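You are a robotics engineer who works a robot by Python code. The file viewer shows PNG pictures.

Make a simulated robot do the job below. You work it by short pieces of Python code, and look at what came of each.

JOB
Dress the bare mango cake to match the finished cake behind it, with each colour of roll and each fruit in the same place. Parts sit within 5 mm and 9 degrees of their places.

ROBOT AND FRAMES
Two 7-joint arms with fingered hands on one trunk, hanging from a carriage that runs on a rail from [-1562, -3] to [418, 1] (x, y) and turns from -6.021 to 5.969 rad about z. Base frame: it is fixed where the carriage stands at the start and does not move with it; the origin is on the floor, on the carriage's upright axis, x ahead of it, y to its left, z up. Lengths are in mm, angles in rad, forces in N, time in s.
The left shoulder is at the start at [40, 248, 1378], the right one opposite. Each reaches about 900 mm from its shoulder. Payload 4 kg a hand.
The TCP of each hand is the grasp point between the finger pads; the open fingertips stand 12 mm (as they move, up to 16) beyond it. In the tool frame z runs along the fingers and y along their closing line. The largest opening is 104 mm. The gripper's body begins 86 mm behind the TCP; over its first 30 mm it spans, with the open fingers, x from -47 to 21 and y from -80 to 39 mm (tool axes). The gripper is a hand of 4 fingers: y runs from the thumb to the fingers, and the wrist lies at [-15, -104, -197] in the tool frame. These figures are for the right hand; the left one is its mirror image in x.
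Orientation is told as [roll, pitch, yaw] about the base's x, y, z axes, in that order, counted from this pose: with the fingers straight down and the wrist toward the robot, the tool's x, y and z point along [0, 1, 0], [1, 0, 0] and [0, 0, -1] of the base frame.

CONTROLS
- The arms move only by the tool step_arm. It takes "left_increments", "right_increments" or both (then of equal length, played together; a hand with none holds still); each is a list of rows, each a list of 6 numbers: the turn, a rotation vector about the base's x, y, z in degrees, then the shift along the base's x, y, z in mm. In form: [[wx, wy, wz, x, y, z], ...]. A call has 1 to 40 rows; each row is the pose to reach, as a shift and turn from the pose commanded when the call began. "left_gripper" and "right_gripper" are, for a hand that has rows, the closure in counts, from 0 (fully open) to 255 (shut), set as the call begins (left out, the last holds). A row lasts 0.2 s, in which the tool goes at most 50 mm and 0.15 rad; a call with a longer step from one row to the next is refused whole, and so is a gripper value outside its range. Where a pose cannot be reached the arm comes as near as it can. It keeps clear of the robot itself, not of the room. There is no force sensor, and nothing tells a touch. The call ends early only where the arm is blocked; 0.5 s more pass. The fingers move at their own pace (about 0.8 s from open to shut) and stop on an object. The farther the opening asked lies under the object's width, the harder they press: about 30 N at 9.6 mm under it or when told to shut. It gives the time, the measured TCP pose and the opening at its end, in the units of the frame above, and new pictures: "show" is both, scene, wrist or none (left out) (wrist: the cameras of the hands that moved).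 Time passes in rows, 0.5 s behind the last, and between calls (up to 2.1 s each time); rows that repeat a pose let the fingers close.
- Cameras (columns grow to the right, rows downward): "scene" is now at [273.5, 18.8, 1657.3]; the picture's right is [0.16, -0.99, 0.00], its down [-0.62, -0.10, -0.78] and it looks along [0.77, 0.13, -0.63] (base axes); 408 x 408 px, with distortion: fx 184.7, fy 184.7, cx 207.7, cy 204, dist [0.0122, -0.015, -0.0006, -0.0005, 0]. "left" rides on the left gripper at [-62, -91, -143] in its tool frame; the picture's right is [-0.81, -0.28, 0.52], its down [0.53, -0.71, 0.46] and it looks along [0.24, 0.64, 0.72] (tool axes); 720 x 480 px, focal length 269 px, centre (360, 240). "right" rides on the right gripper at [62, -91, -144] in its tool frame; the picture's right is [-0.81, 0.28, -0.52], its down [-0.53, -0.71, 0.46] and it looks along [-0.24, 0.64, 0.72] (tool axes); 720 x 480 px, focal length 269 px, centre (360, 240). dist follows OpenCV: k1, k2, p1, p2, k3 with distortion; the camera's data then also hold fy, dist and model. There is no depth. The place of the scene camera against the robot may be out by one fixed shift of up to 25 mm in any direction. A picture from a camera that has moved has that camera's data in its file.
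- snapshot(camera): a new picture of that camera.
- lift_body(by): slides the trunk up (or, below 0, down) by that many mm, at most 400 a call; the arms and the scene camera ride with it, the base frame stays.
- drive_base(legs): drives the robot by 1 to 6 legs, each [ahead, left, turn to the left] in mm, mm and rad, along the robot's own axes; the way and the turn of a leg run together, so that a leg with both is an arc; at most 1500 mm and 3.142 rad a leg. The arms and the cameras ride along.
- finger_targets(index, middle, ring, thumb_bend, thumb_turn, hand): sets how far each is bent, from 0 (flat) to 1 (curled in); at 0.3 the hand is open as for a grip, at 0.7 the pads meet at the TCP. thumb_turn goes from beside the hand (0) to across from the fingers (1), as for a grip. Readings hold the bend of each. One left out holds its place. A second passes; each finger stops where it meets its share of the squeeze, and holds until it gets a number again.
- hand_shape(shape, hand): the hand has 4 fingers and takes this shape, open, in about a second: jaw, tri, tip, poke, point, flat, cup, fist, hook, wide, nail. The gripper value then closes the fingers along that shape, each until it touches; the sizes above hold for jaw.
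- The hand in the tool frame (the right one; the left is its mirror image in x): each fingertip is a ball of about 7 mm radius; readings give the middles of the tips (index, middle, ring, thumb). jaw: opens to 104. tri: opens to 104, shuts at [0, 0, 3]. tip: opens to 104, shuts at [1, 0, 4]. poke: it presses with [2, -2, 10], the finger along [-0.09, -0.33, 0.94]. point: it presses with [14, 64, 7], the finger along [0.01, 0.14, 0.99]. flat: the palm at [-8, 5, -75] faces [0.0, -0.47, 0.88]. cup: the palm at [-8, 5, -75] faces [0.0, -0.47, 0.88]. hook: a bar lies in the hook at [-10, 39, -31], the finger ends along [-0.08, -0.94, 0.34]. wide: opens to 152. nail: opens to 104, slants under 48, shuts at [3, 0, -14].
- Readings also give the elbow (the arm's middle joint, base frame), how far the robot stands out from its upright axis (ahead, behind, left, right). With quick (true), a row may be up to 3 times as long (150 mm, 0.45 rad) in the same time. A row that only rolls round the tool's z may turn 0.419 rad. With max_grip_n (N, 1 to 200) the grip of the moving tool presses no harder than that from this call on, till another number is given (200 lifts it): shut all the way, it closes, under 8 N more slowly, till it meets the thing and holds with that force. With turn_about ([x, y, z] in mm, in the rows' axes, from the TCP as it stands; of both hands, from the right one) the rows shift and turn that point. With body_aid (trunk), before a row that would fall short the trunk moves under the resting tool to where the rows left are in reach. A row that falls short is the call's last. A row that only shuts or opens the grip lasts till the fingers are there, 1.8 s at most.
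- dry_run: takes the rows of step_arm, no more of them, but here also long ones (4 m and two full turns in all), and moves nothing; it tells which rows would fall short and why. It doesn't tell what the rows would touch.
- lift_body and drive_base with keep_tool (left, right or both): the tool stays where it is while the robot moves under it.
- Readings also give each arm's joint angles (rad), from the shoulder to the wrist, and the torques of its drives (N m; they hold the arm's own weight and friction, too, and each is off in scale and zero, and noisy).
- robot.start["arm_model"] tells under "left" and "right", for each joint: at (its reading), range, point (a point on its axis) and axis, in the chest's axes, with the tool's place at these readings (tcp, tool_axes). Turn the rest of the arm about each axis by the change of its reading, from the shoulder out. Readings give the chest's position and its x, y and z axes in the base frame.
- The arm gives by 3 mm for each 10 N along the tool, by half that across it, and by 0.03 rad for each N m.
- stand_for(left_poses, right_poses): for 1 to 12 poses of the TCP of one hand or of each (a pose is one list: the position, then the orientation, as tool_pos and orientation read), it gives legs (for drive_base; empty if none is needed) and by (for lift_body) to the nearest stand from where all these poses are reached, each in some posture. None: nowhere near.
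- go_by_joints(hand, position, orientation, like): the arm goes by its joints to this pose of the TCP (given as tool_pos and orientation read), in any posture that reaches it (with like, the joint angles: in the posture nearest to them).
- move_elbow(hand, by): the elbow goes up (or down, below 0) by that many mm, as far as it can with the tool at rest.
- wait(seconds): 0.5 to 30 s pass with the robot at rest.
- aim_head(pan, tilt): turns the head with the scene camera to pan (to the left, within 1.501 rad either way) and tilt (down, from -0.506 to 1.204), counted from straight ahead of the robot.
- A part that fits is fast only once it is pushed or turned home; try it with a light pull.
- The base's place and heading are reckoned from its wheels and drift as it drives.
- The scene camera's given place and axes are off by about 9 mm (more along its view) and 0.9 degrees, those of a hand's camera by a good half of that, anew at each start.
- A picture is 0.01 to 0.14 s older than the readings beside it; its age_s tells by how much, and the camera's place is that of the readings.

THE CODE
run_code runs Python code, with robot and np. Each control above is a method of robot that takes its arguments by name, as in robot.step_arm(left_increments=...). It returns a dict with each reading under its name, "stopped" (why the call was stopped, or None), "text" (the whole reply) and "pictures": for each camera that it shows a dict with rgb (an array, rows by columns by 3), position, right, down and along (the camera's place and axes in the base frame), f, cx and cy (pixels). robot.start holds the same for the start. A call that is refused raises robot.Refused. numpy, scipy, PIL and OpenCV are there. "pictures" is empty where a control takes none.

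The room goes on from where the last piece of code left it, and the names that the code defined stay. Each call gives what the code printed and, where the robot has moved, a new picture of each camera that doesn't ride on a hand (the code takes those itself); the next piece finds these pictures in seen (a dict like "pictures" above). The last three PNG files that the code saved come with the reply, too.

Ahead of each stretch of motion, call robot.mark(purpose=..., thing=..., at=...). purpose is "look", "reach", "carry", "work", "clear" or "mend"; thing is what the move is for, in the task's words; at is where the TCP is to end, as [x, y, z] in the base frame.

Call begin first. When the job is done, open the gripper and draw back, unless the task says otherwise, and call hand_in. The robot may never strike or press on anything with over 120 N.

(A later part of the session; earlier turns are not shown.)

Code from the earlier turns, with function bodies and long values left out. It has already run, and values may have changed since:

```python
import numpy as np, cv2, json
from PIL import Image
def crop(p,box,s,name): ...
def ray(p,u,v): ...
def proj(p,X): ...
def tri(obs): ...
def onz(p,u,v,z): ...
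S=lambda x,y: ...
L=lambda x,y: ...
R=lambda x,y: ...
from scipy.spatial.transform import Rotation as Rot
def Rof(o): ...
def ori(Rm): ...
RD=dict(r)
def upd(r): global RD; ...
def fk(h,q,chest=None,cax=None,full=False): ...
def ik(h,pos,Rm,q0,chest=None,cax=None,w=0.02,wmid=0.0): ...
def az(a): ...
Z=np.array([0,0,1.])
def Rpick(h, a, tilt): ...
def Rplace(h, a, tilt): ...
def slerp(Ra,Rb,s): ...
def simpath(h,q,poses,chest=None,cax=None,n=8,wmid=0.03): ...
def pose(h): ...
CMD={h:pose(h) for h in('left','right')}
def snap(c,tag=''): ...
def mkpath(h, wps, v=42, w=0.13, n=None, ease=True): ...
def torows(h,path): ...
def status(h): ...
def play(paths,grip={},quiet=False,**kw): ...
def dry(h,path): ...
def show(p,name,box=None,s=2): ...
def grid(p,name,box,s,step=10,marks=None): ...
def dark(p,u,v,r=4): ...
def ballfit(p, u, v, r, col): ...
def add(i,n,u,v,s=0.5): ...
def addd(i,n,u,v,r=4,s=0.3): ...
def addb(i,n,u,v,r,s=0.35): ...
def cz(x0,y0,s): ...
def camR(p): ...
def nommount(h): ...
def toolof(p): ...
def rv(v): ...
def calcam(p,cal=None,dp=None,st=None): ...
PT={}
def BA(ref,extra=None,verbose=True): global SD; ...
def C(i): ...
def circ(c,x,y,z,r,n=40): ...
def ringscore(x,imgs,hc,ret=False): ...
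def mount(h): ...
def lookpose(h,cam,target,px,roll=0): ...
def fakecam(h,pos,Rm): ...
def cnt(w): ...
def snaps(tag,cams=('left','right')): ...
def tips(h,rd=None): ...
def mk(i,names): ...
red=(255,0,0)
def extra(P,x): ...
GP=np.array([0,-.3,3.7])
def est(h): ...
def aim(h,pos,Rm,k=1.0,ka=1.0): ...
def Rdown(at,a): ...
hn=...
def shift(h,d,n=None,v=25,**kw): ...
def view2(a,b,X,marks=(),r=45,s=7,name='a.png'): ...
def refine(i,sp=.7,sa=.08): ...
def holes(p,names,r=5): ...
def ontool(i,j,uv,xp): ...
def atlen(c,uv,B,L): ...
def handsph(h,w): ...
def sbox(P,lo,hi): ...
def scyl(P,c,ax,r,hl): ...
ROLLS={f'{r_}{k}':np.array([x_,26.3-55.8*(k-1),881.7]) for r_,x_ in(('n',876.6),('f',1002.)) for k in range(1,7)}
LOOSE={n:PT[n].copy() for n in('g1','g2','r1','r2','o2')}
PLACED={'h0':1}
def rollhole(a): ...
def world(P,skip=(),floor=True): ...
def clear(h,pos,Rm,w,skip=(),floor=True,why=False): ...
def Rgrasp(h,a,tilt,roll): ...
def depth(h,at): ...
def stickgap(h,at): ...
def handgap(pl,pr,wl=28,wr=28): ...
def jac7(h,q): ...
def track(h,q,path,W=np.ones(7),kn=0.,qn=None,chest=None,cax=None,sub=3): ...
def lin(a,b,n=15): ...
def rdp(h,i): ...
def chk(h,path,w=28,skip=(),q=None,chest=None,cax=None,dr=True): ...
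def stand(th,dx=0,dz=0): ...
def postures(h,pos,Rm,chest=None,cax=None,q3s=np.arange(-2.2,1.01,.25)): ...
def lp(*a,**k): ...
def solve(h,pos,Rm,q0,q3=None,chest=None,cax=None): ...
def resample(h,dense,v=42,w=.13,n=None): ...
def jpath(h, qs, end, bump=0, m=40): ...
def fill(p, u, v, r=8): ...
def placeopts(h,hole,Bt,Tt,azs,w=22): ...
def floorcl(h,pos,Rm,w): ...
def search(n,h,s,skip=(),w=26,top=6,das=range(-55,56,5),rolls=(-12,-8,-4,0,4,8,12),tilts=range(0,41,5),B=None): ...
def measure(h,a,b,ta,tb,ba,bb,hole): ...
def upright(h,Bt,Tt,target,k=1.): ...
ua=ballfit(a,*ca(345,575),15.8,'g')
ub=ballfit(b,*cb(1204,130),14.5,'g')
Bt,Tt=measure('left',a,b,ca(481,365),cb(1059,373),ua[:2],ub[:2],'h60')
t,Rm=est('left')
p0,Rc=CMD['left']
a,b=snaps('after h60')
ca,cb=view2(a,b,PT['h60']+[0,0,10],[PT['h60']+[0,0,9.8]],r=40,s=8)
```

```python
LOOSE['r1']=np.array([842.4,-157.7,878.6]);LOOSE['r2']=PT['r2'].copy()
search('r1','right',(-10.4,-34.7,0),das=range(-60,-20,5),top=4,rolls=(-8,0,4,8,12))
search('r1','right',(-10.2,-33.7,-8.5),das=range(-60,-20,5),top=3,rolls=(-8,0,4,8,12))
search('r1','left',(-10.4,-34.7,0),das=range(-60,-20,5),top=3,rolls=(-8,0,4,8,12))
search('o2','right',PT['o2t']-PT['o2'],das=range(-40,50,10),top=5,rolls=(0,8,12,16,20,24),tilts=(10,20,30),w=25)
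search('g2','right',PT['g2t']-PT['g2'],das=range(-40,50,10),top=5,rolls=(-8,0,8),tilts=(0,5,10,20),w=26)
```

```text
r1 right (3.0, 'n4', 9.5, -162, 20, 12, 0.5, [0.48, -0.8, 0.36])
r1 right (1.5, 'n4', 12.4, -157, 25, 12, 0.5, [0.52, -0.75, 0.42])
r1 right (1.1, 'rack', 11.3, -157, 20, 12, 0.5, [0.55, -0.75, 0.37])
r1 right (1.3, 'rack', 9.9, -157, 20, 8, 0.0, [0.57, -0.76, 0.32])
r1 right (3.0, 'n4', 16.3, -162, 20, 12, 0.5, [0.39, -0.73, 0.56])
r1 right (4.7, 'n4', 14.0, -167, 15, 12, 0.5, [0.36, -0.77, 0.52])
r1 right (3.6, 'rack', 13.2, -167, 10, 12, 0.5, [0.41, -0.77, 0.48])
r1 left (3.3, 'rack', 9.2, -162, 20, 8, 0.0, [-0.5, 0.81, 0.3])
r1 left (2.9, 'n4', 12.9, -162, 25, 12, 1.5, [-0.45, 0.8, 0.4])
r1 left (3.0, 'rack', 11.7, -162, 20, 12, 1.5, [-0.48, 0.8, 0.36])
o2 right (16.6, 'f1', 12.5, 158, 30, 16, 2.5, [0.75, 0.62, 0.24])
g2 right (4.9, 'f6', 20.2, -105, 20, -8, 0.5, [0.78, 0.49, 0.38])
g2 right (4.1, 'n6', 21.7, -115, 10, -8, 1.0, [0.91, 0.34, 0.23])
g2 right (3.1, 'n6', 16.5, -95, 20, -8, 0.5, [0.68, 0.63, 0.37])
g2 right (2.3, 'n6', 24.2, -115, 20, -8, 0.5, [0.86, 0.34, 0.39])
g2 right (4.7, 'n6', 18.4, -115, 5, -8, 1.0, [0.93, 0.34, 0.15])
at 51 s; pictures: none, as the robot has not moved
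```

```python
def best(h,pos,Rm,st,sg=-1):
    o=[x for x in postures(h,pos,Rm,q3s=np.arange(-1.9,.7,.3),**st) if x[2][1]>-400]
    if not o: return None
    x=max(o,key=lambda x:min(x[1],.5)+.1*(np.sign(x[0][5])==sg)-.02*abs(x[0][2]+.7));return x[0].round(1).tolist(),round(x[1],2),x[2].round().tolist()
G=lambda B,Rm:(np.array(B)-Rm@GP,Rm)
T={'r2':G(LOOSE['r2'],Rgrasp('right',166,10,0)),'r1':G(LOOSE['r1'],Rgrasp('right',-162,20,10)),'holder':G([862,-326,878],Rgrasp('right',-38,35,0)),
'g2':G(LOOSE['g2'],Rgrasp('right',-115,8,-8)),'g2ring':G(LOOSE['g2'],Rgrasp('right',65,-8,8)),'o2':G(LOOSE['o2'],Rgrasp('right',105,28,20)),
'h300':G(PT['h300']+[0,0,14],Rplace('right',45,65)),'h120':G(PT['h120']+[0,0,14],Rplace('right',-20,70)),'h240':G(PT['h240']+[0,0,14],Rplace('right',70,62)),'h180':G(PT['h180']+[0,0,14],Rplace('right',23,70)),
'f1':G([1014,26,882],Rpick('right',0,40)),'n6':G([888,-252,882],Rpick('right',0,40)),'up':G(PT['hc']+[50,45,35],Rplace('right',0,50))}
for th,dx,dz in[(.2,22,-90),(.4,22,-90)]:
    st=stand(th,dx,dz);print('stand',th,dx,dz)
    for k,(p_,R_) in T.items(): print('  ',k,best('right',p_,R_,st))
```

```text
stand 0.2 22 -90
   r2 None
   r1 ([0.3, 0.6, -0.4, 1.7, 1.3, -1.8, -1.0], 0.16, [645.0, -385.0, 1038.0])
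   holder ([-0.1, -0.3, 0.2, 2.0, -1.2, -1.6, 2.2], 0.05, [479.0, -131.0, 979.0])
   g2 ([1.3, 0.5, -1.9, 0.4, 2.2, -1.9, -2.6], 0.11, [805.0, -303.0, 1192.0])
   g2ring ([0.2, 0.1, 0.2, 1.8, -0.3, -1.6, 0.3], 0.44, [598.0, -243.0, 977.0])
   o2 None
   h300 ([0.3, 0.2, -0.7, 1.7, 1.1, -0.8, -2.0], 0.56, [632.0, -241.0, 990.0])
   h120 ([0.8, -0.2, -1.6, 1.4, -0.5, -1.5, 0.2], 0.24, [697.0, -109.0, 1060.0])
   h240 ([0.5, 0.2, -0.7, 1.5, 1.5, -1.2, -2.4], 0.6, [676.0, -242.0, 1013.0])
   h180 ([0.2, 0.2, -1.0, 1.9, -0.0, -0.6, -1.0], 0.61, [596.0, -258.0, 977.0])
   f1 ([0.5, -0.1, -0.7, 1.3, -0.7, -1.8, 2.5], 0.2, [651.0, -144.0, 1013.0])
   n6 ([-0.4, -0.0, -0.1, 2.2, -0.9, -1.4, 2.1], 0.34, [412.0, -245.0, 975.0])
   up ([1.1, 0.0, -1.6, 1.5, 0.2, -1.0, 0.2], 0.44, [788.0, -158.0, 1154.0])
stand 0.4 22 -90
   r2 None
   r1 None
   holder ([-0.3, -0.0, 0.2, 2.1, -0.9, -1.9, 2.4], 0.09, [487.0, -239.0, 969.0])
   g2 ([1.3, 1.0, -1.9, 0.9, 2.2, -1.7, -2.4], 0.26, [826.0, -365.0, 1225.0])
   g2ring ([0.1, 0.0, 0.5, 1.9, -0.3, -1.6, 0.2], 0.41, [604.0, -206.0, 967.0])
   o2 ([0.9, 0.4, -0.7, 0.9, 1.1, -1.1, 0.5], 0.83, [817.0, -223.0, 1108.0])
   h300 ([0.3, 0.4, -0.7, 1.9, 1.0, -0.6, -1.8], 0.64, [695.0, -282.0, 1007.0])
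   h120 ([0.5, -0.0, -1.3, 1.6, -0.8, -1.5, 0.0], 0.37, [681.0, -111.0, 1009.0])
   h240 ([0.4, 0.5, -0.7, 1.7, 1.6, -1.0, -2.3], 0.68, [730.0, -283.0, 1029.0])
   h180 ([-0.1, 0.2, -0.7, 2.0, -0.0, -0.6, -1.2], 0.48, [562.0, -241.0, 964.0])
   f1 ([0.3, -0.1, -0.4, 1.5, -0.9, -1.8, 2.4], 0.23, [633.0, -125.0, 986.0])
   n6 ([-0.5, 0.4, -0.1, 2.3, -0.6, -1.7, 2.5], 0.23, [483.0, -381.0, 1017.0])
   up ([0.6, 0.1, -1.0, 1.7, -0.1, -1.1, -0.3], 0.52, [733.0, -147.0, 1029.0])
at 51 s; pictures: none, as the robot has not moved
```

```python
HC=PT['hc'].copy()
OBSL=lookpose('left',HC+az(128)*225+[0,0,95],HC+[0,0,10],(570,250),25);print(OBSL[0],np.degrees(Rot.from_matrix(OBSL[1]@CMD['left'][1].T).magnitude()))
for roll in(25,50,75):
    O=lookpose('left',HC+az(128)*225+[0,0,95],HC+[0,0,10],(570,250),roll);print(roll,O[0],np.degrees(Rot.from_matrix(O[1]@CMD['left'][1].T).magnitude()));chk('left',mkpath('left',[O]),dr=False)
Rr2=Rgrasp('right',166,8,0);tr2=LOOSE['r2']-Rr2@GP
pre=(tr2+[0,0,40],Rr2);lp('right',*pre,q3s=[-.3,-.1,.1])
for q3 in(-.15,.05,.25):
    qg=solve('right',*pre,[.23,.26,.05,1.4,.91,-1.67,-1.3],q3)
    pr=mkpath('right',jpath('right',[qg],pre,40));print(qg);chk('right',pr,dr=False)
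print([x[0].round().tolist() for x in pr[::2]])
```

```text
[ 895.83  390.92 1013.91] 129.6343076972945
25 [ 895.83  390.92 1013.91] 129.6343076972945
left rows 19 min clear (37.6, 'ph60', [-0.0, 21.0, 4.0, 7.0]) at 3 forearm 148 ikerr 0.0 end q [-0.35  0.94  0.01  1.63  2.86 -0.58 -2.  ] elb [ 393.  513. 1189.] min elb y 513.0
50 [ 889.04  366.3  1054.2 ] 108.3269799649696
left rows 17 min clear (39.5, 'cake', [-1.0, 31.0, -10.0, 8.0]) at 0 forearm 170 ikerr 0.0 end q [-0.38  0.94  0.07  1.7   2.85 -0.72 -2.36] elb [ 388.  513. 1191.] min elb y 513.0
75 [ 866.66  335.19 1082.61] 88.27276897492968
left rows 14 min clear (40.9, 'cake', [-1.0, 31.0, -10.0, 8.0]) at 0 forearm 188 ikerr 5.9 end q [-0.45  0.99  0.1   1.79  2.85 -0.83 -2.74] elb [ 382.  522. 1205.] min elb y 522.0
   [ 0.26  0.62 -0.3   1.53  1.29 -1.44 -1.09] margin 0.57 elb [ 527. -427. 1124.] wr [ 875. -368. 1116.]
   [ 0.26  0.62 -0.3   1.53 -1.85  1.44  2.05] margin 0.57 elb [ 527. -427. 1124.] wr [ 875. -368. 1116.]
   [ 0.21  0.44 -0.1   1.53  1.1  -1.59 -1.15] margin 0.41 elb [ 523. -381. 1096.] wr [ 875. -368. 1116.]
   [ 0.21  0.44 -0.1   1.53 -2.04  1.59  1.99] margin 0.41 elb [ 523. -381. 1096.] wr [ 875. -368. 1116.]
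   [ 0.21  0.23  0.1   1.53  0.88 -1.75 -1.26] margin 0.25 elb [ 527. -324. 1077.] wr [ 875. -368. 1116.]
   [ 0.21  0.23  0.1   1.53 -2.26  1.75  1.88] margin 0.25 elb [ 527. -324. 1077.] wr [ 875. -368. 1116.]
[ 0.22  0.48 -0.15  1.53  1.15 -1.55 -1.13]
right rows 13 min clear (0.8, 'n5', [0.0, -24.0, 8.0, 4.0]) at 8 forearm -18 ikerr 0.0 end q [ 0.61  0.96 -0.97  1.53  1.73 -1.05 -1.07] elb [ 563. -498. 1218.] min elb y -498.0
[ 0.21  0.28  0.05  1.53  0.94 -1.72 -1.23]
right rows 14 min clear (7.8, 'n5', [0.0, 21.0, 4.0, 7.0]) at 10 forearm -11 ikerr 0.0 end q [ 0.52  0.92 -0.84  1.53  1.66 -1.11 -1.06] elb [ 556. -491. 1202.] min elb y -491.0
[ 0.24  0.08  0.25  1.53  0.69 -1.86 -1.36]
right rows 15 min clear (17.6, 'n5', [0.0, 21.0, 4.0, 7.0]) at 11 forearm -2 ikerr 0.0 end q [ 0.45  0.87 -0.72  1.53  1.59 -1.17 -1.05] elb [ 549. -482. 1186.] min elb y -482.0
[[927.0, 102.0, 995.0], [963.0, 43.0, 980.0], [984.0, -29.0, 964.0], [982.0, -102.0, 948.0], [957.0, -165.0, 934.0], [920.0, -210.0, 925.0], [882.0, -242.0, 922.0], [859.0, -257.0, 922.0]]
at 51 s; pictures: none, as the robot has not moved
```

```python
def jcheck(h,q1,w=28,q0=None,m=20):
    q0=np.array(RD[h+'_joint angles'] if q0 is None else q0);P=[];E=[]
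    for s in np.linspace(0,1,m+1):
        p,Rm,pts=fk(h,q0+s*(q1-q0),full=True);P.append((p,Rm));E.append(pts[3])
    cl_=[clear(h,p,Rm,w,(),True,True) for p,Rm in P];k=int(np.argmin([c[0] for c in cl_]))
    print(h,'joint path min clear',cl_[k],'at',k,'min z',min(p[2] for p,_ in P).round(),'min elb y',min(e[1] for e in E).round(),'q',q1);return P
def goj(h,pos,Rm,q):
    r=upd(robot.go_by_joints(hand=h,position=np.round(pos,2).tolist(),orientation=ori(Rm).round(5).tolist(),like=np.round(q,3).tolist()))
    CMD[h]=(np.array(pos,float),Rm)
    if r['stopped']: print('STOPPED',r['stopped'],r['text']);CMD[h]=pose(h)
    status(h);print('t',RD['t'])
OBSL=lookpose('left',HC+az(128)*225+[0,0,95],HC+[0,0,10],(570,250),40);print(OBSL[0])
ql=solve('left',*OBSL,[-.3,1,-.3,1.65,-.3,.6,1.],-.4);Pl=jcheck('left',ql)
pl=mkpath('left',jpath('left',[ql],OBSL,0));chk('left',pl)
pre=(tr2+[5,5,105],Rr2);qg=solve('right',*pre,[.23,.26,.05,1.4,.91,-1.67,-1.3],.15);Pr=jcheck('right',qg)
chk('right',lin(pre,(tr2,Rr2),5),skip=('r2',),q=qg,dr=False)
```

```text
[ 893.77  377.22 1039.12]
left joint path min clear (27.1, 'ph60', [-0.0, 21.0, 4.0, 7.0]) at 4 min z 1007.0 min elb y 559.0 q [-0.22  1.3  -0.4   1.67  0.48  0.7   0.38]
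left rows 18 min clear (25.4, 'ph60', [-0.0, 21.0, 4.0, 7.0]) at 3 forearm 161 ikerr 0.0 end q [ 0.21  1.42 -0.94  1.67  0.73  0.77  0.22] elb [ 464.  567. 1309.] min elb y 563.0
    every row is in reach
right joint path min clear (19.2, 'n3', [0.0, -24.0, 8.0, 4.0]) at 8 min z 927.0 min elb y -311.0 q [ 0.28  0.18  0.15  1.65  0.85 -1.91 -1.17]
right rows 5 min clear (2.2, 'tray', [0.0, -24.0, 8.0, 4.0]) at 4 forearm 102 ikerr 0.0 end q [ 0.21  0.18  0.13  1.43  0.81 -1.7  -1.36] elb [ 527. -309. 1073.] min elb y -311.0
at 51 s; pictures: scene
```

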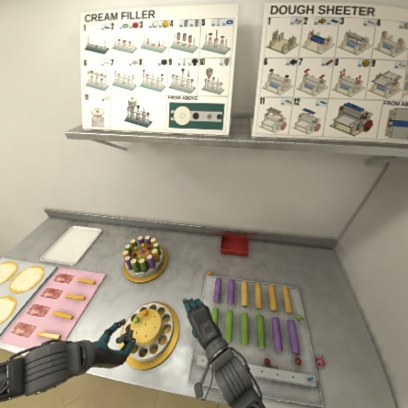

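```python
mid=(np.array([945,-70,1040.]),slerp(CMD['right'][1],Rr2,.45))
pl=mkpath('left',jpath('left',[ql],OBSL,15));pr=mkpath('right',[mid]);o=chk('right',pr);print(handgap(pl,pr))
pre=(tr2+[5,5,85],Rr2);qg=solve('right',*pre,[.23,.26,.05,1.4,.91,-1.67,-1.3],.08)
jcheck('right',qg,q0=o[-1][0]);
```

```text
right rows 7 min clear (91.8, 'n1', [0.0, -34.0, -18.0, 12.0]) at 1 forearm 6 ikerr 0.0 end q [ 1.46  0.85 -2.01  1.75  0.98  0.07  0.42] elb [ 663. -471. 1338.] min elb y -474.0
    every row is in reach
(165, 0)
right joint path min clear (42.1, 'candle', [0.0, -22.0, 3.0, 8.0]) at 20 min z 967.0 min elb y -471.0 q [ 0.25  0.26  0.08  1.61  0.92 -1.82 -1.16]
at 51 s; pictures: scene
```

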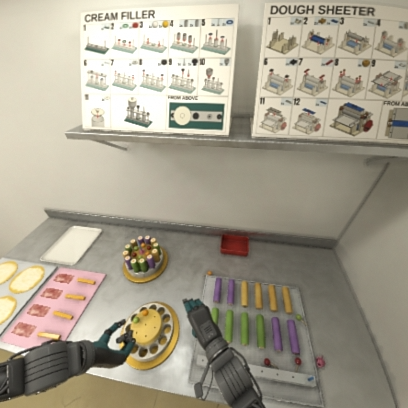

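```python
q0=np.array(RD['right_joint angles'])
for d in([.1,0,.1,.1,0,-.5,0],[.12,0,.15,.15,0,-.7,0],[.2,0,.25,.15,0,-.8,-.1]):
    qm=q0+d;mid=fk('right',qm);print(mid[0]);pr=mkpath('right',jpath('right',[qm],mid,10));o=chk('right',pr,dr=False);jcheck('right',qg,q0=o[-1][0])
```

```text
[ 972.52   48.68 1013.65]
right rows 5 min clear (96.4, 'n1', [0.0, -24.0, 8.0, 4.0]) at 4 forearm 103 ikerr 0.0 end q [ 0.22  0.13 -0.63  1.69  0.02 -0.54  0.23] elb [ 526. -271. 1068.] min elb y -271.0
right joint path min clear (30.7, 'n4', [0.0, 21.0, 4.0, 7.0]) at 12 min z 936.0 min elb y -332.0 q [ 0.25  0.26  0.08  1.61  0.92 -1.82 -1.16]
[ 979.9    14.1  1019.71]
right rows 6 min clear (97.4, 'n1', [0.0, -34.0, -18.0, 12.0]) at 0 forearm 102 ikerr 0.0 end q [ 0.25  0.14 -0.58  1.74  0.02 -0.74  0.24] elb [ 534. -274. 1071.] min elb y -274.0
right joint path min clear (39.9, 'n4', [0.0, 21.0, 4.0, 7.0]) at 11 min z 945.0 min elb y -332.0 q [ 0.25  0.26  0.08  1.61  0.92 -1.82 -1.16]
[1025.26  -44.25 1059.93]
right rows 7 min clear (96.4, 'rack', [-15.0, -104.0, -197.0, 60.0]) at 0 forearm 101 ikerr 0.0 end q [ 0.35  0.19 -0.53  1.74  0.02 -0.84  0.2 ] elb [ 566. -291. 1085.] min elb y -291.0
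right joint path min clear (42.1, 'candle', [0.0, -22.0, 3.0, 8.0]) at 20 min z 961.0 min elb y -332.0 q [ 0.25  0.26  0.08  1.61  0.92 -1.82 -1.16]
at 51 s; pictures: none, as the robot has not moved
```

```python
qm=q0+[.14,0,.25,.17,0,-.75,-.1];mid=fk('right',qm);print(mid[0])
pr=mkpath('right',jpath('right',[qm],mid,10));pr=[CMD['right']]*(len(pl)-len(pr))+pr
robot.mark(purpose='reach',thing='red fruit',at=tr2.round().tolist())
play({'left':pl,'right':pr},grip={'right':cnt(27),'left':cnt(20)})
jcheck('right',qg)
goj('right',*pre,qg)
a,b=snaps('pre r2')
nm=['r2','r2t','r1','r1t','k5','k6','k7','pm','cb','ct','n5','n6','n4']
grid(b,'a.png',(160,130,480,420),4,20,mk(b['id'],nm));show(a,'b.png')
```

```text
[1009.74  -37.4  1043.91]
left pos [ 894.1  376.3 1040.9] err [ 0.33 -0.92  1.78] angerr [-0.16  0.11  0.06] w 20.3 q [0.176, 1.407, -0.895, 1.665, 0.719, 0.763, 0.23] elb [460.2, 568.3, 1306.8]
right pos [1010.1  -37.3 1045.9] err [0.36 0.1  1.99] angerr [ 0.2  -0.1   0.07] w 26.9 q [0.337, 0.25, -0.595, 1.758, 0.01, -0.792, 0.309] elb [558.5, -312.2, 1086.1]
right joint path min clear (42.3, 'candle', [0.0, -22.0, 3.0, 8.0]) at 20 min z 959.0 min elb y -332.0 q [ 0.25  0.26  0.08  1.61  0.92 -1.82 -1.16]
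right pos [ 864.1 -251.7  968.2] err [-0.29  0.11  0.85] angerr [ 0.31  0.06 -0.03] w 26.9 q [0.251, 0.286, 0.056, 1.606, 0.958, -1.798, -1.141] elb [536.4, -338.7, 1088.8]
t 57.2
ids [46, 47]
at 57 s; pictures: scene, a.png, b.png
```

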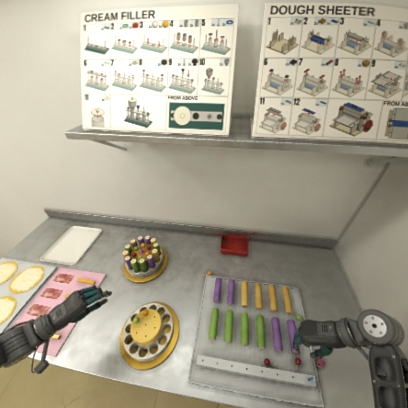

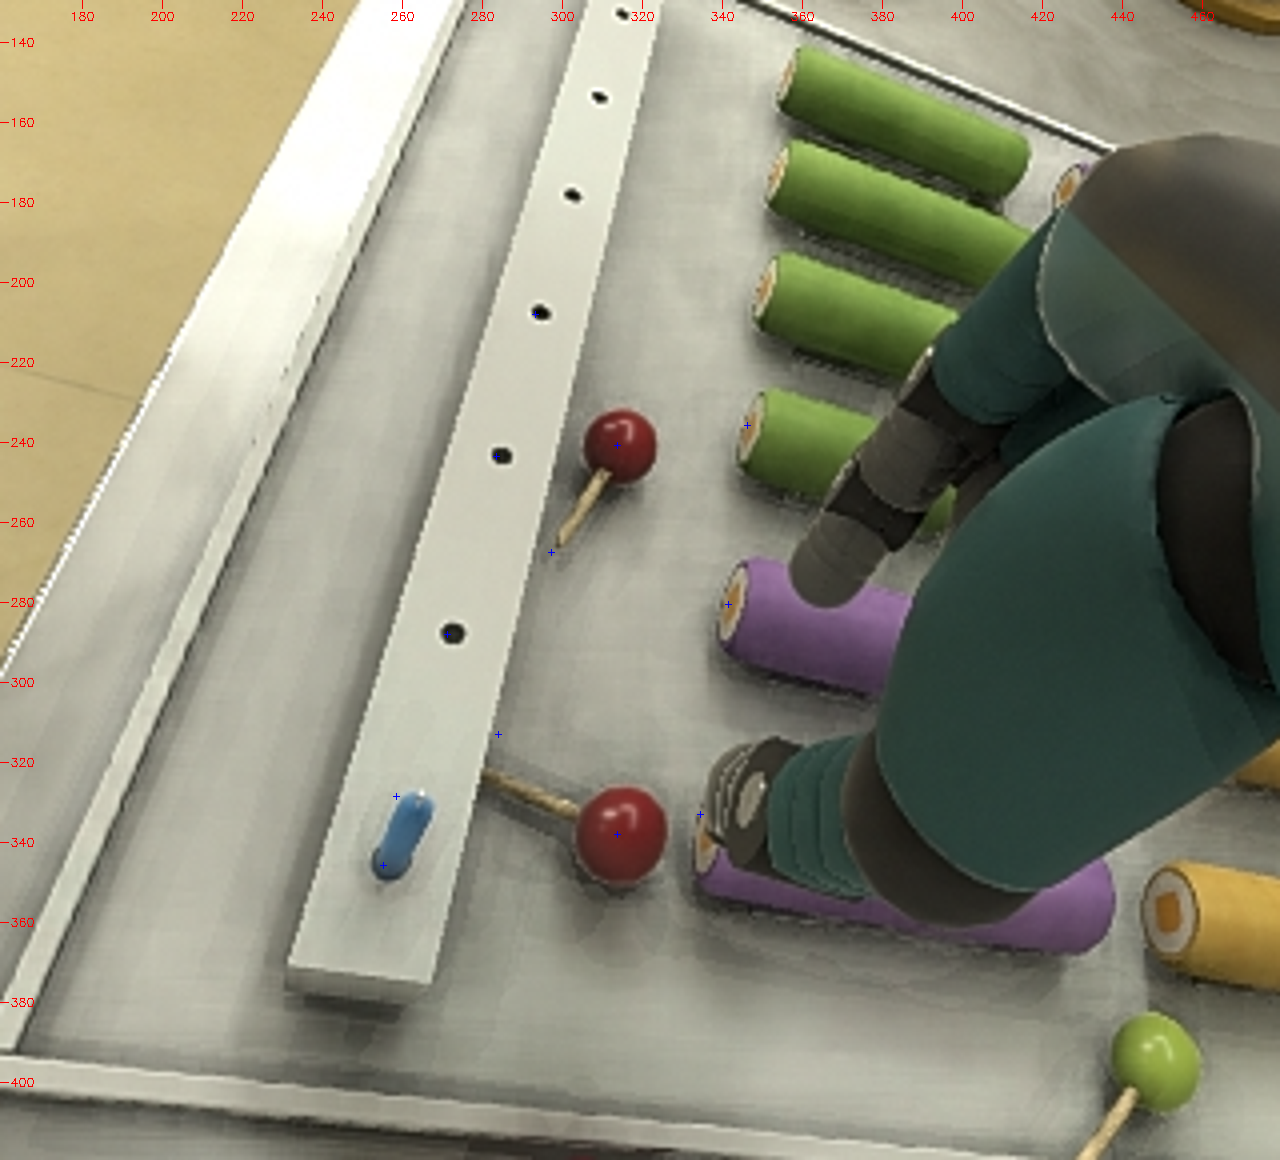

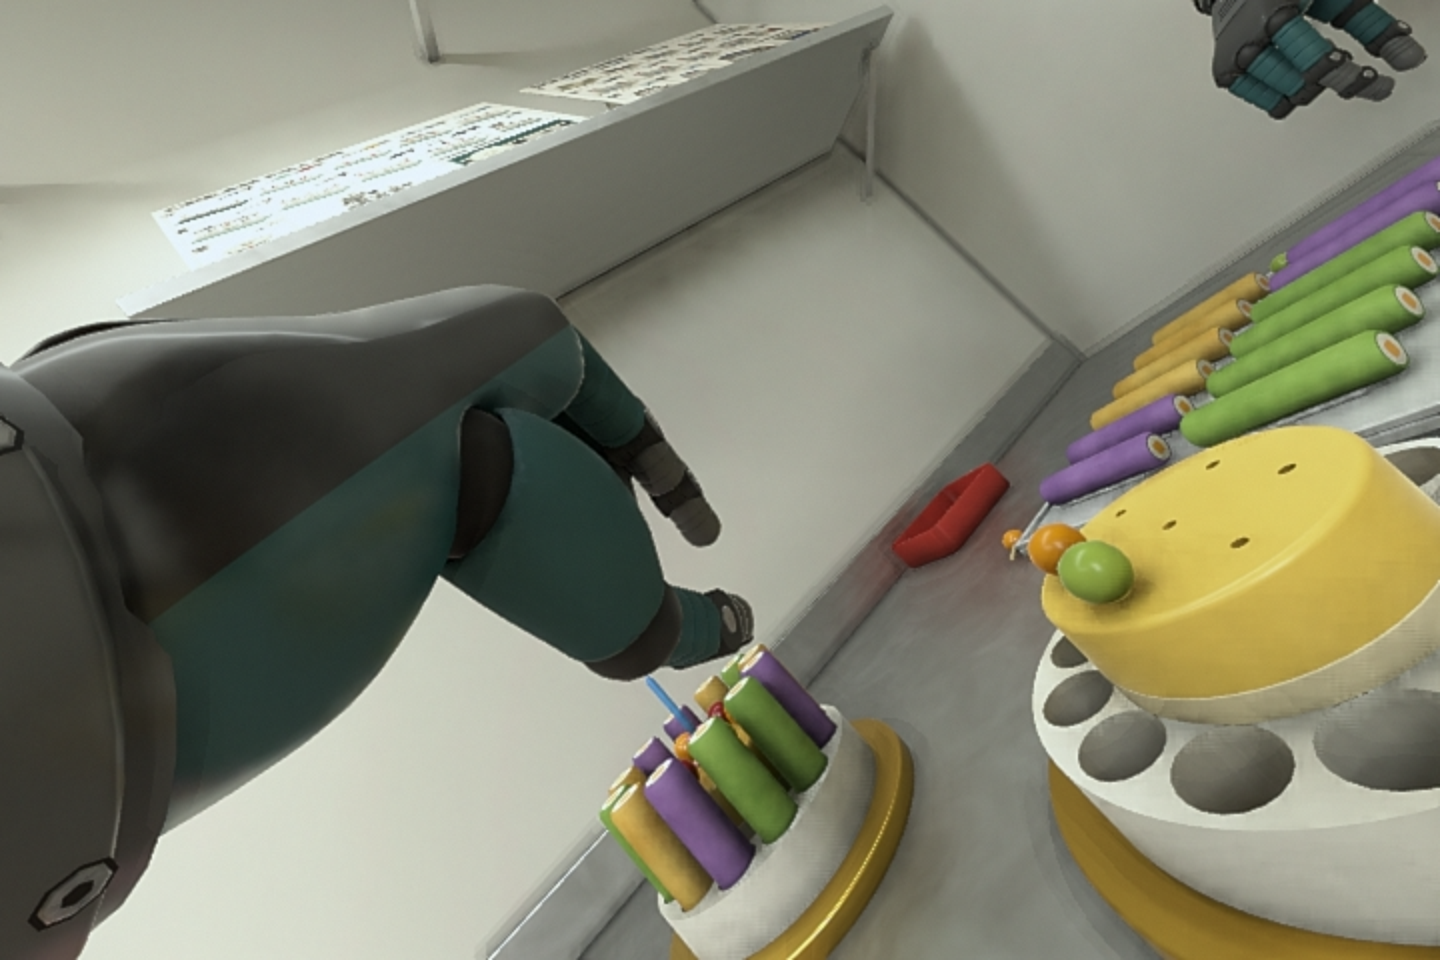

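```python
c=cz(160,130,4)
for n,xy in dict(k2=(622,13),k3=(599,96),k4=(572,194),k5=(540,312),k6=(501,455),k7=(452,633)).items(): addd(47,n,*c(*xy),3 if n=='k2' else 5)
addb(47,'r1',*c(620,446),9.2);addb(47,'r2',*c(621,835),11.8);addb(47,'g2',*c(1156,1062),11.5);add(47,'r1t',*c(558,547));add(47,'r2t',*c(482,771),1.)
add(47,'f6',*c(1168,913));add(47,'n5',*c(731,604),.7);add(47,'n4',*c(749,435),.7);add(47,'n3',*c(764,292),.7);add(47,'n2',*c(776,182),.7);add(47,'n1',*c(785,85),.7);add(47,'cb',*c(391,861),.7);add(47,'ct',*c(419,806),.8)
holes(a,['hc','h120','h180','h240','h300'],6)
for n,uv in dict(n1=(694.5,175.5),n2=(704,151),n3=(711.5,130),f1=(579,223.5),f2=(592,203),f3=(602.5,186),f4=(613,169)).items():
    f_=fill(a,*uv,7)
    if f_ and n in('n1','n2','n3','f1','f2'): add(46,n,*f_,.5)
BA(1,extra)
for n in['r1','r1t','r2','r2t','g2','cb','ct','n1','n2','n4','n5','f1','f6','hc']: print(n,PT[n],SD[n])
print(proj(C(47),PT['pm']),proj(C(47),PT['g2t']));grid(b,'a.png',(240,380,480,480),5,10,mk(47,['pm','g2t']))
```

```text
cost 154.2863377131164 dof 424
left [ 2.78  2.06  9.17 -0.88  0.26 -0.36] sd [0.32 0.33 0.43 0.07 0.06 0.06]
right [-2.33  5.31  2.83  0.15 -0.4   0.02] sd [0.45 0.44 0.48 0.07 0.08 0.06]
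scene [ 13.15 -11.15  -7.07  -0.26   0.39   0.44] sd [4.49 5.01 1.9  0.35 0.28 0.23]
stands {0: array([ 0.02, -0.82, -0.  , -0.01])}
41 right 5 rms 0.23 [-0.19  0.06  0.02 -0.   -0.    0.  ] []
45 right 5 rms 0.17 [-0.15  0.1   0.1  -0.   -0.    0.  ] []
46 left 7 rms 0.29 [ 0.25 -0.03  0.1   0.01  0.01 -0.02] []
47 right 19 rms 0.43 [-0.38 -0.24 -0.28 -0.   -0.01  0.01] []
r1 [ 842.85 -157.52  879.19] [0.38 0.53 0.91]
r1t [ 832.7  -191.21  877.63] [0.45 0.64 1.32]
r2 [ 859.32 -256.77  878.71] [0.42 0.49 0.62]
r2t [ 827.3  -246.82  872.99] [0.53 0.66 2.01]
g2 [ 995.54 -286.64  878.41] [0.56 0.55 0.74]
cb [ 813.17 -274.05  896.13] [0.63 0.65 1.31]
ct [ 813.53 -274.14  933.09] [0.63 0.66 1.2 ]
n1 [878.59  26.17 880.01] [0.7  0.63 1.14]
n2 [878.4  -30.11 880.11] [0.67 0.62 1.09]
n4 [ 878.1  -142.02  881.16] [0.6  0.63 0.95]
n5 [ 877.77 -196.98  881.54] [0.84 0.72 1.17]
f1 [1002.79   26.87  881.56] [0.5  0.46 0.65]
f6 [1003.65 -252.98  881.22] [0.96 0.62 1.19]
hc [868.39 251.57 942.49] [0.27 0.26 0.31]
[300.86 428.85] [428.48 422.93]
at 57 s; pictures: a.png
```

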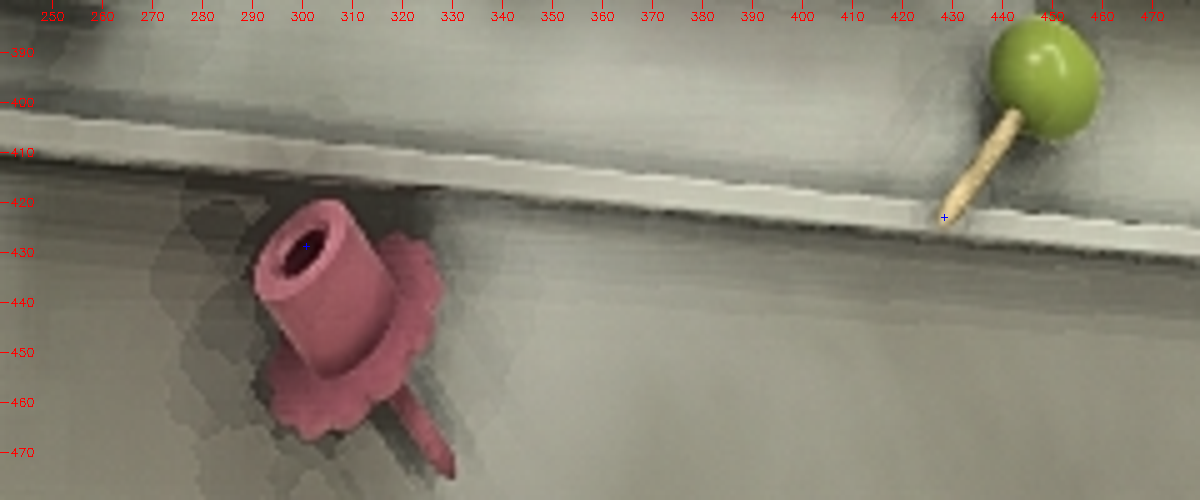

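```python
c=cz(240,380,5);add(47,'pm',*c(304,253));add(47,'ps',*c(453,479));add(47,'g2t',*c(942,229));add(5,'ps',*cz(110,400,6)(1185,242))
BA(1,extra,0);print(PT['pm'],PT['ps'],SD['ps'],PT['g2t'])
for n in('r1','r2','g2'): LOOSE[n]=np.r_[PT[n][:2],878.6]
for k in ROLLS: ROLLS[k]=np.array([878.2 if k[0]=='n' else 1003.,26.5-55.9*(int(k[1])-1),881.3])
CANDLE=np.array([813.3,-274,913.])
tr2=LOOSE['r2']-Rr2@GP
pr=mkpath('right',[aim('right',tr2+[0,0,18],Rr2)],v=30);chk('right',pr,27,('r2',),dr=False)
play({'right':pr})
b,=snaps('near r2',['right'])
for n in('k5','k6','k7'): addd(b['id'],n,*proj(C(b),PT[n]),6)
ub=ballfit(b,*proj(C(b),PT['r2']),14.5,'r');B=onz(C(b),*ub[:2],878.6);print(B,9.7/np.sin(ub[2]),np.linalg.norm(B-C(b)['position']))
grid(b,'a.png',(260,210,420,350),6,10,mk(b['id'],nm)+[(*ub[:2],(0,255,0))]+[(*x,red) for x in proj(C(b),tips('right'))])
```

```text
[ 858.69 -322.42  879.98] [ 891.22 -348.39  859.88] [0.7  0.66 1.92] [ 971.94 -311.97  875.34]
right rows 4 min clear (9.5, 'n6', [0.0, 20.0, 4.0, 7.0]) at 3 forearm 113 ikerr 0.0 end q [ 0.21  0.28  0.04  1.47  0.92 -1.67 -1.27] elb [ 525. -337. 1080.] min elb y -340.0
right pos [ 861.5 -254.6  900.9] err [1.26 1.95 0.82] angerr [ 0.16  0.14 -0.2 ] w 26.9 q [0.211, 0.284, 0.028, 1.473, 0.93, -1.665, -1.258] elb [527.0, -338.0, 1079.2]
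ids [48]
[ 860.86 -256.61  878.6 ] 198.92610726261927 194.3119880245877
at 58 s; pictures: scene, a.png
```

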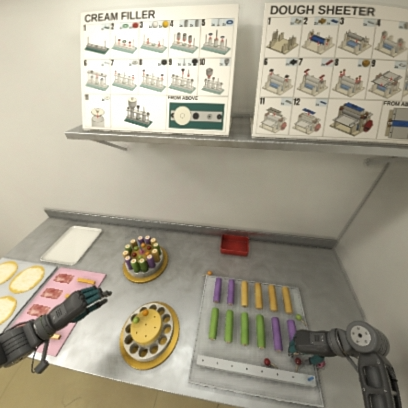

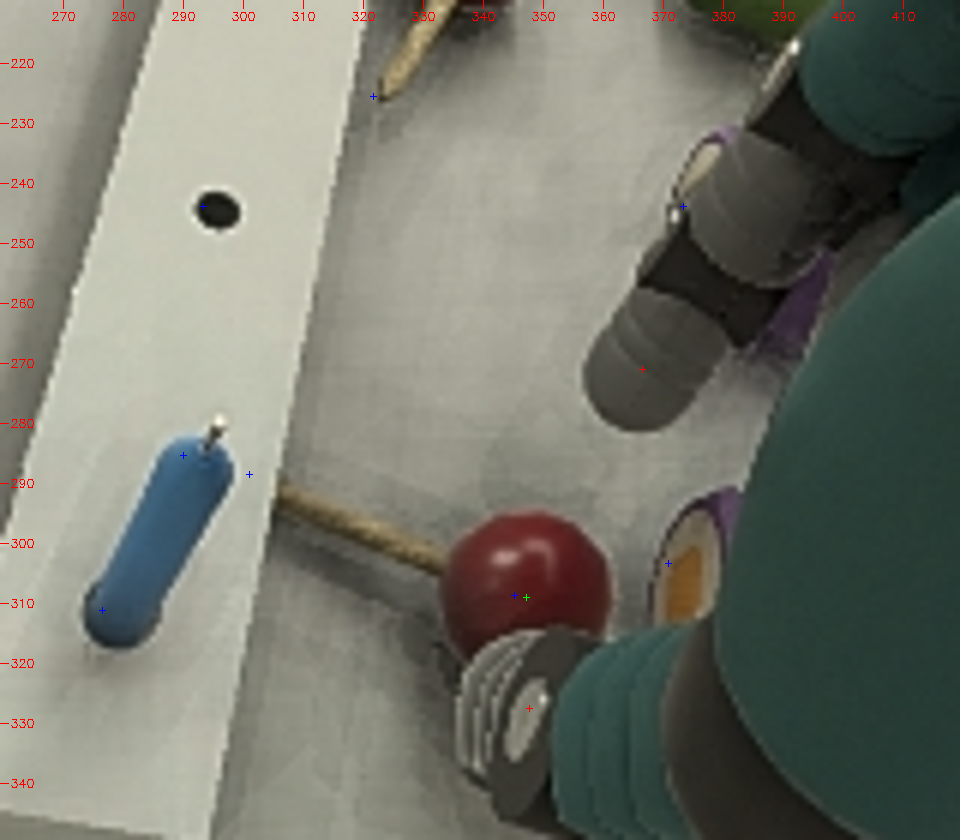

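```python
add(48,'r2',*ub[:2],.4);refine(48)
def pinch(h,tg,Rm,lift,force=6,box=(310,230,420,340)):
    play({h:mkpath(h,[aim(h,tg,Rm)],v=15)},quiet=True)
    play({h:[CMD[h]]},grip={h:255},max_grip_n=force);print(RD[h+'_fingertips'])
    g,=snaps('grip',[h]);t,R_=est(h);print('tcp-target',t-tg)
    im1=grid(g,None,box,6,10,[(*x,red) for x in proj(C(g),tips(h))])
    p0,Rc=CMD[h];l=np.array(lift,float)
    play({h:[(p0+l*.2,Rc),(p0+l*.55,Rc),(p0+l,Rc)]},quiet=True);print('lifted width',RD[h+'_width'],RD[h+'_fingertips'])
    u,=snaps('lift',[h]);Image.fromarray(np.hstack([im1,grid(u,None,box,6,10)])).save('a.png');return g,u
g,u=pinch('right',tr2,Rr2,[1,0,32],box=(300,230,410,340))
```

```text
refine 48 4 [-1.57 -0.    0.02 -0.01 -0.    0.01] rms 0.33
right pos [ 859.8 -257.2  882.2] err [-0.53  0.68  0.74] angerr [-0.11  0.11 -0.25] w 18.6 q [0.211, 0.283, 0.021, 1.422, 0.927, -1.628, -1.295] elb [525.1, -339.0, 1079.4]
[[-0.2, 16.2, 4.1], [-9.4, -3.4, -49.8], [-25.5, -7.5, -56.9], [0.7, -14.4, 3.0]]
ids [49]
tcp-target [ 0.65  0.05 -0.01]
lifted width 17.0 [[-0.2, 16.2, 4.1], [-8.2, -2.8, -58.4], [-25.6, -5.3, -67.3], [0.1, -13.9, 3.5]]
ids [50]
at 61 s; pictures: scene, a.png
```

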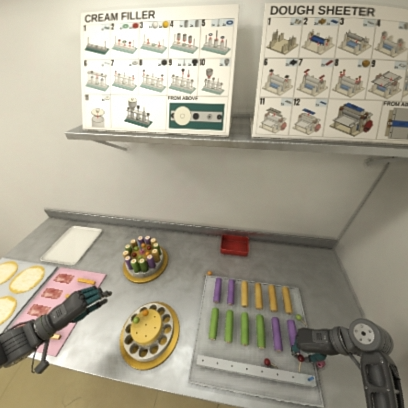

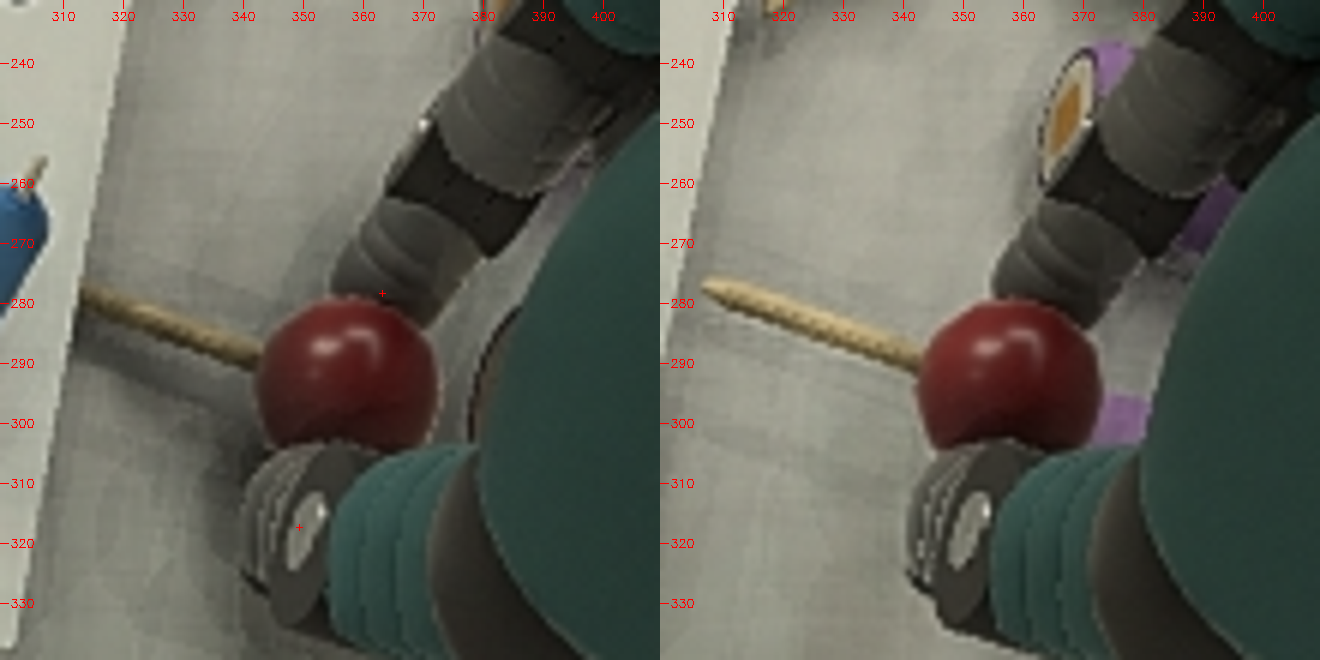

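```python
c=cz(300,230,6);ub=ballfit(u,*c(1011-660,387),15.3,'r');t,Rm=C(g)['tool']
B=onz(C(g),*ub[:2],878.6);Tp=onz(C(g),*c(702-660,286),869.7);print(np.linalg.norm(Tp-B));Bt=Rm.T@(B-t);Tt=Rm.T@(Tp-t);at=(Tt-Bt)/np.linalg.norm(Tt-Bt);print(Bt,Tt,at)
LOOSE.pop('r2')
placeopts('right','h300',Bt,Tt,[10,30,50,70],w=27)
Rp=Rdown(at,45);tp=PT['h300']+[0,0,11]-Rp@Tt;p0,Rc=CMD['right']
pr=mkpath('right',[(p0+[5,40,55],slerp(Rc,Rp,.06)),([880,60,1020],slerp(Rc,Rp,.65)),(tp+[-5,-15,15],slerp(Rc,Rp,.97)),(tp,Rp)])
o=chk('right',pr,18);print(handgap([CMD['left']],pr));print([(x[0][5].round(2),x[2][3][1].round()) for x in o])
```

```text
35.71878531574364
[0.54 1.84 3.76] [33.57  1.55 17.34] [ 0.92 -0.01  0.38]
10 depth 19.0 (1.3, 'ph0', [0.0, 20.0, 4.0, 7.0]) cam az -141 h 40 [([0.5, 0.0, -1.2, 1.4, -0.3, -0.4, -0.5], 0.42)]
30 depth 25.0 None cam az -121 h 40 [([0.1, -0.3, -0.5, 1.4, 0.8, -0.8, -2.4], 0.1), ([0.6, 0.1, -1.2, 1.4, 1.0, -0.3, -1.7], 0.52)]
50 depth 25.0 None cam az -101 h 40 [([0.3, -0.2, -0.5, 1.2, 1.2, -1.0, -2.7], 0.17), ([0.7, 0.1, -1.2, 1.2, 1.9, -0.6, -2.7], 0.35), ([0.7, 0.1, -1.2, 1.2, -1.2, 0.6, 0.5], 0.5)]
70 depth 25.0 None cam az -81 h 40 [([0.6, -0.3, -0.5, 0.8, 1.4, -1.3, -2.9], 0.05), ([0.9, -0.1, -1.2, 0.8, -1.0, 1.1, 0.1], 0.34)]
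right rows 15 min clear (29.6, 'ph0', [0.0, 16.0, 4.0, 7.0]) at 14 forearm 121 ikerr 0.0 end q [ 0.3  -0.21 -0.54  1.28  1.13 -0.95 -2.58] elb [ 548. -164. 1086.] min elb y -335.0
    every row is in reach
(123, 14)
[(np.float64(-1.71), np.float64(-335.0)), (np.float64(-1.74), np.float64(-329.0)), (np.float64(-1.71), np.float64(-317.0)), (np.float64(-1.66), np.float64(-304.0)), (np.float64(-1.59), np.float64(-291.0)), (np.float64(-1.53), np.float64(-278.0)), (np.float64(-1.46), np.float64(-266.0)), (np.float64(-1.39), np.float64(-253.0)), (np.float64(-1.33), np.float64(-241.0)), (np.float64(-1.26), np.float64(-229.0)), (np.float64(-1.17), np.float64(-216.0)), (np.float64(-1.1), np.float64(-202.0)), (np.float64(-1.03), np.float64(-187.0)), (np.float64(-0.98), np.float64(-173.0)), (np.float64(-0.95), np.float64(-164.0))]
at 61 s; pictures: scene
```

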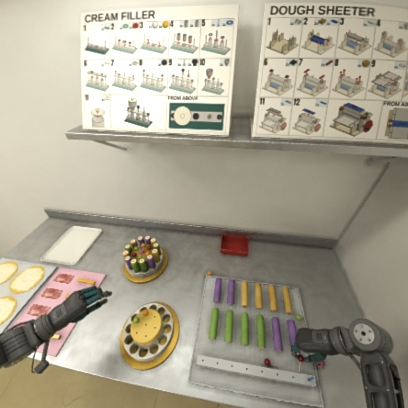

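```python
Rp=Rdown(at,38);tp=PT['h300']+[0,0,11]-Rp@Tt
pr=mkpath('right',[(p0+[5,40,55],slerp(Rc,Rp,.06)),([880,60,1020],slerp(Rc,Rp,.65)),(tp+[-5,-15,15],slerp(Rc,Rp,.97)),(tp,Rp)]);o=chk('right',pr,18)
robot.mark(purpose='carry',thing='red fruit',at=tp.round().tolist())
play({'right':pr})
a,b=snaps('over h300');print(RD['right_fingertips'])
t,Rm=est('right')
ca,cb=view2(a,b,PT['h300']*.7+PT['hc']*.3+[0,0,20],[t+Rm@Tt,t+Rm@Bt]+[PT[n] for n in hn],r=60,s=6)
```

```text
right rows 15 min clear (28.7, 'ph0', [0.0, 16.0, 4.0, 7.0]) at 14 forearm 121 ikerr 0.0 end q [ 0.25 -0.18 -0.61  1.35  1.05 -0.81 -2.45] elb [ 534. -172. 1079.] min elb y -335.0
    every row is in reach
right pos [893.9 227.9 989.4] err [-0.29  0.02 -1.71] angerr [ 0.02  0.06 -0.04] w 17.1 q [0.483, 0.047, -0.977, 1.347, 1.307, -0.529, -2.265] elb [598.4, -238.4, 1099.0]
ids [51, 52]
[[-0.2, 16.2, 4.1], [-8.4, -2.1, -59.3], [-24.8, -3.9, -65.5], [0.1, -13.9, 3.5]]
origins [(np.int64(486), np.int64(179)), (np.int64(266), np.int64(208))]
at 65 s; pictures: scene, a.png
```

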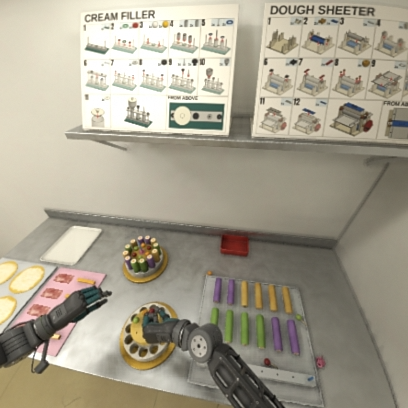

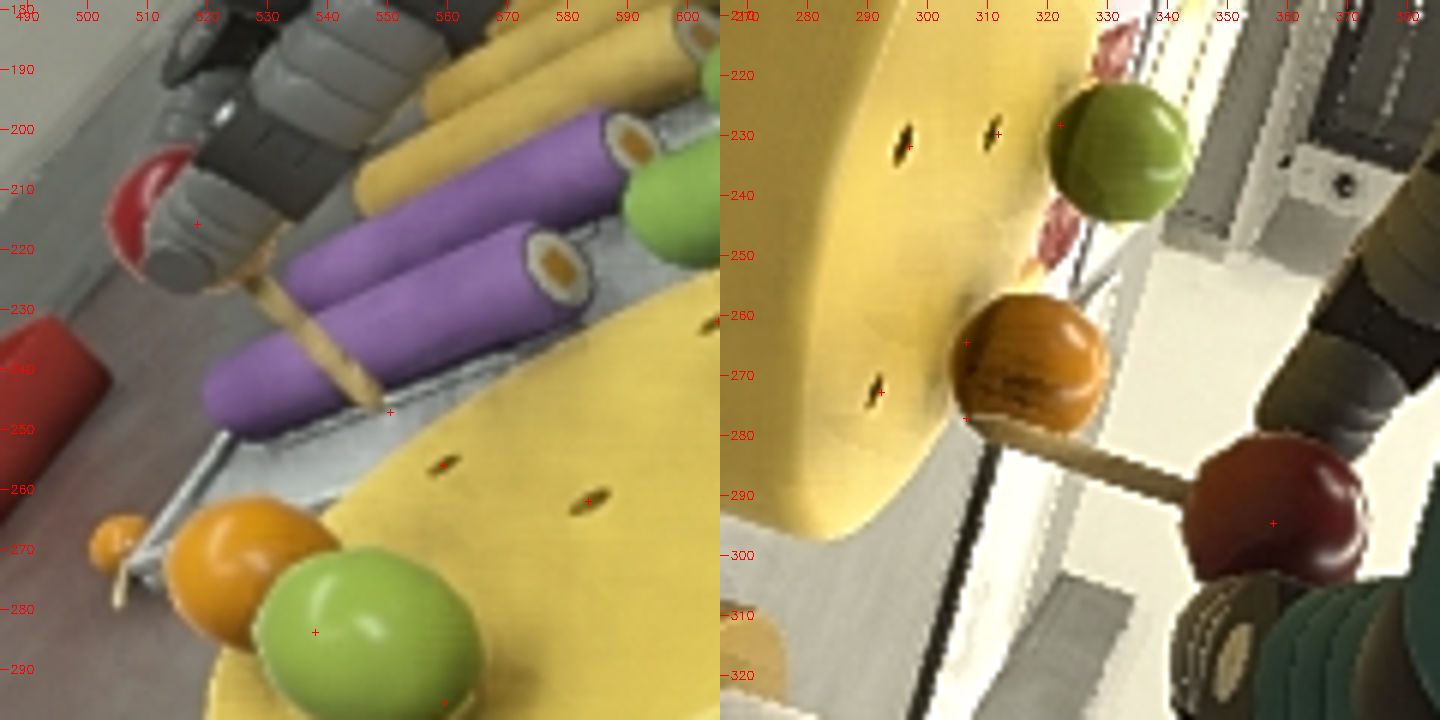

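```python
def measure2(h,a,b,ta,tb,sa,sb,hole,L=36.3):
    # tips ta,tb and a second point on the stick's axis sa,sb in the two pictures
    X,e=tri([(C(a),*ta),(C(b),*tb)]);n1=np.cross(ray(C(a),*ta)[1],ray(C(a),*sa)[1]);n2=np.cross(ray(C(b),*tb)[1],ray(C(b),*sb)[1])
    s=np.cross(n1,n2);s/=np.linalg.norm(s);s*=-np.sign(s[2]);t,Rm=est(h)
    print('tip-hole',X-hole,e,'dir',s,'lean %.1f'%np.degrees(np.arccos(-s[2])))
    return Rm.T@(X-L*s-t),Rm.T@(X-t)
holes(a,['hc','h120','h180','h240','h300'],6);holes(b,['hc','h240','h300','h180'],6);refine(a);refine(b)
own=cz(300,230,6)(702-660,286)
Bt2,Tt2=measure2('right',a,b,ca(383,408),own,ca(254,283),ub[:2],PT['h300']);print(Bt,Bt2,Tt,Tt2);Bt,Tt=Bt2,Tt2
play({'right':mkpath('right',[upright('right',Bt,Tt,PT['h300']+[0,0,3.5],.7)],n=2)})
a,b=snaps('at h300');holes(a,['hc','h120','h180','h240'],6);holes(b,['hc','h240','h180'],6);refine(a);refine(b)
t,Rm=est('right');print(t+Rm@Tt-PT['h300'])
ca,cb=view2(a,b,PT['h300']+[0,0,10],[t+Rm@Tt,t+Rm@Bt]+[PT[n] for n in hn],r=40,s=8)
```

```text
refine 51 5 [ 0.29 -0.06  0.05  0.    0.   -0.01] rms 0.32
refine 52 4 [-0.08  0.02  0.57 -0.02  0.    0.01] rms 0.86
tip-hole [-0.1   0.4  10.64] [0.3, 0.3] dir [-0. -0. -1.] lean 0.1
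[0.54 1.84 3.76] [-0.36  1.93  3.84] [33.57  1.55 17.34] [33.21  1.63 17.64]
right pos [893.2 226.9 983.1] err [-1.05 -0.58 -0.87] angerr [-0.02  0.15 -0.04] w 17.1 q [0.478, 0.044, -0.976, 1.33, 1.332, -0.525, -2.3] elb [594.4, -237.5, 1095.7]
ids [53, 54]
refine 53 4 [0.24 0.01 0.08 0.   0.   0.01] rms 0.29
refine 54 3 [ 0.3   0.03 -0.11 -0.02  0.01  0.01] rms 0.94
[ 0.22 -0.42  3.54]
origins [(np.int64(510), np.int64(207)), (np.int64(276), np.int64(240))]
at 66 s; pictures: scene, a.png
```

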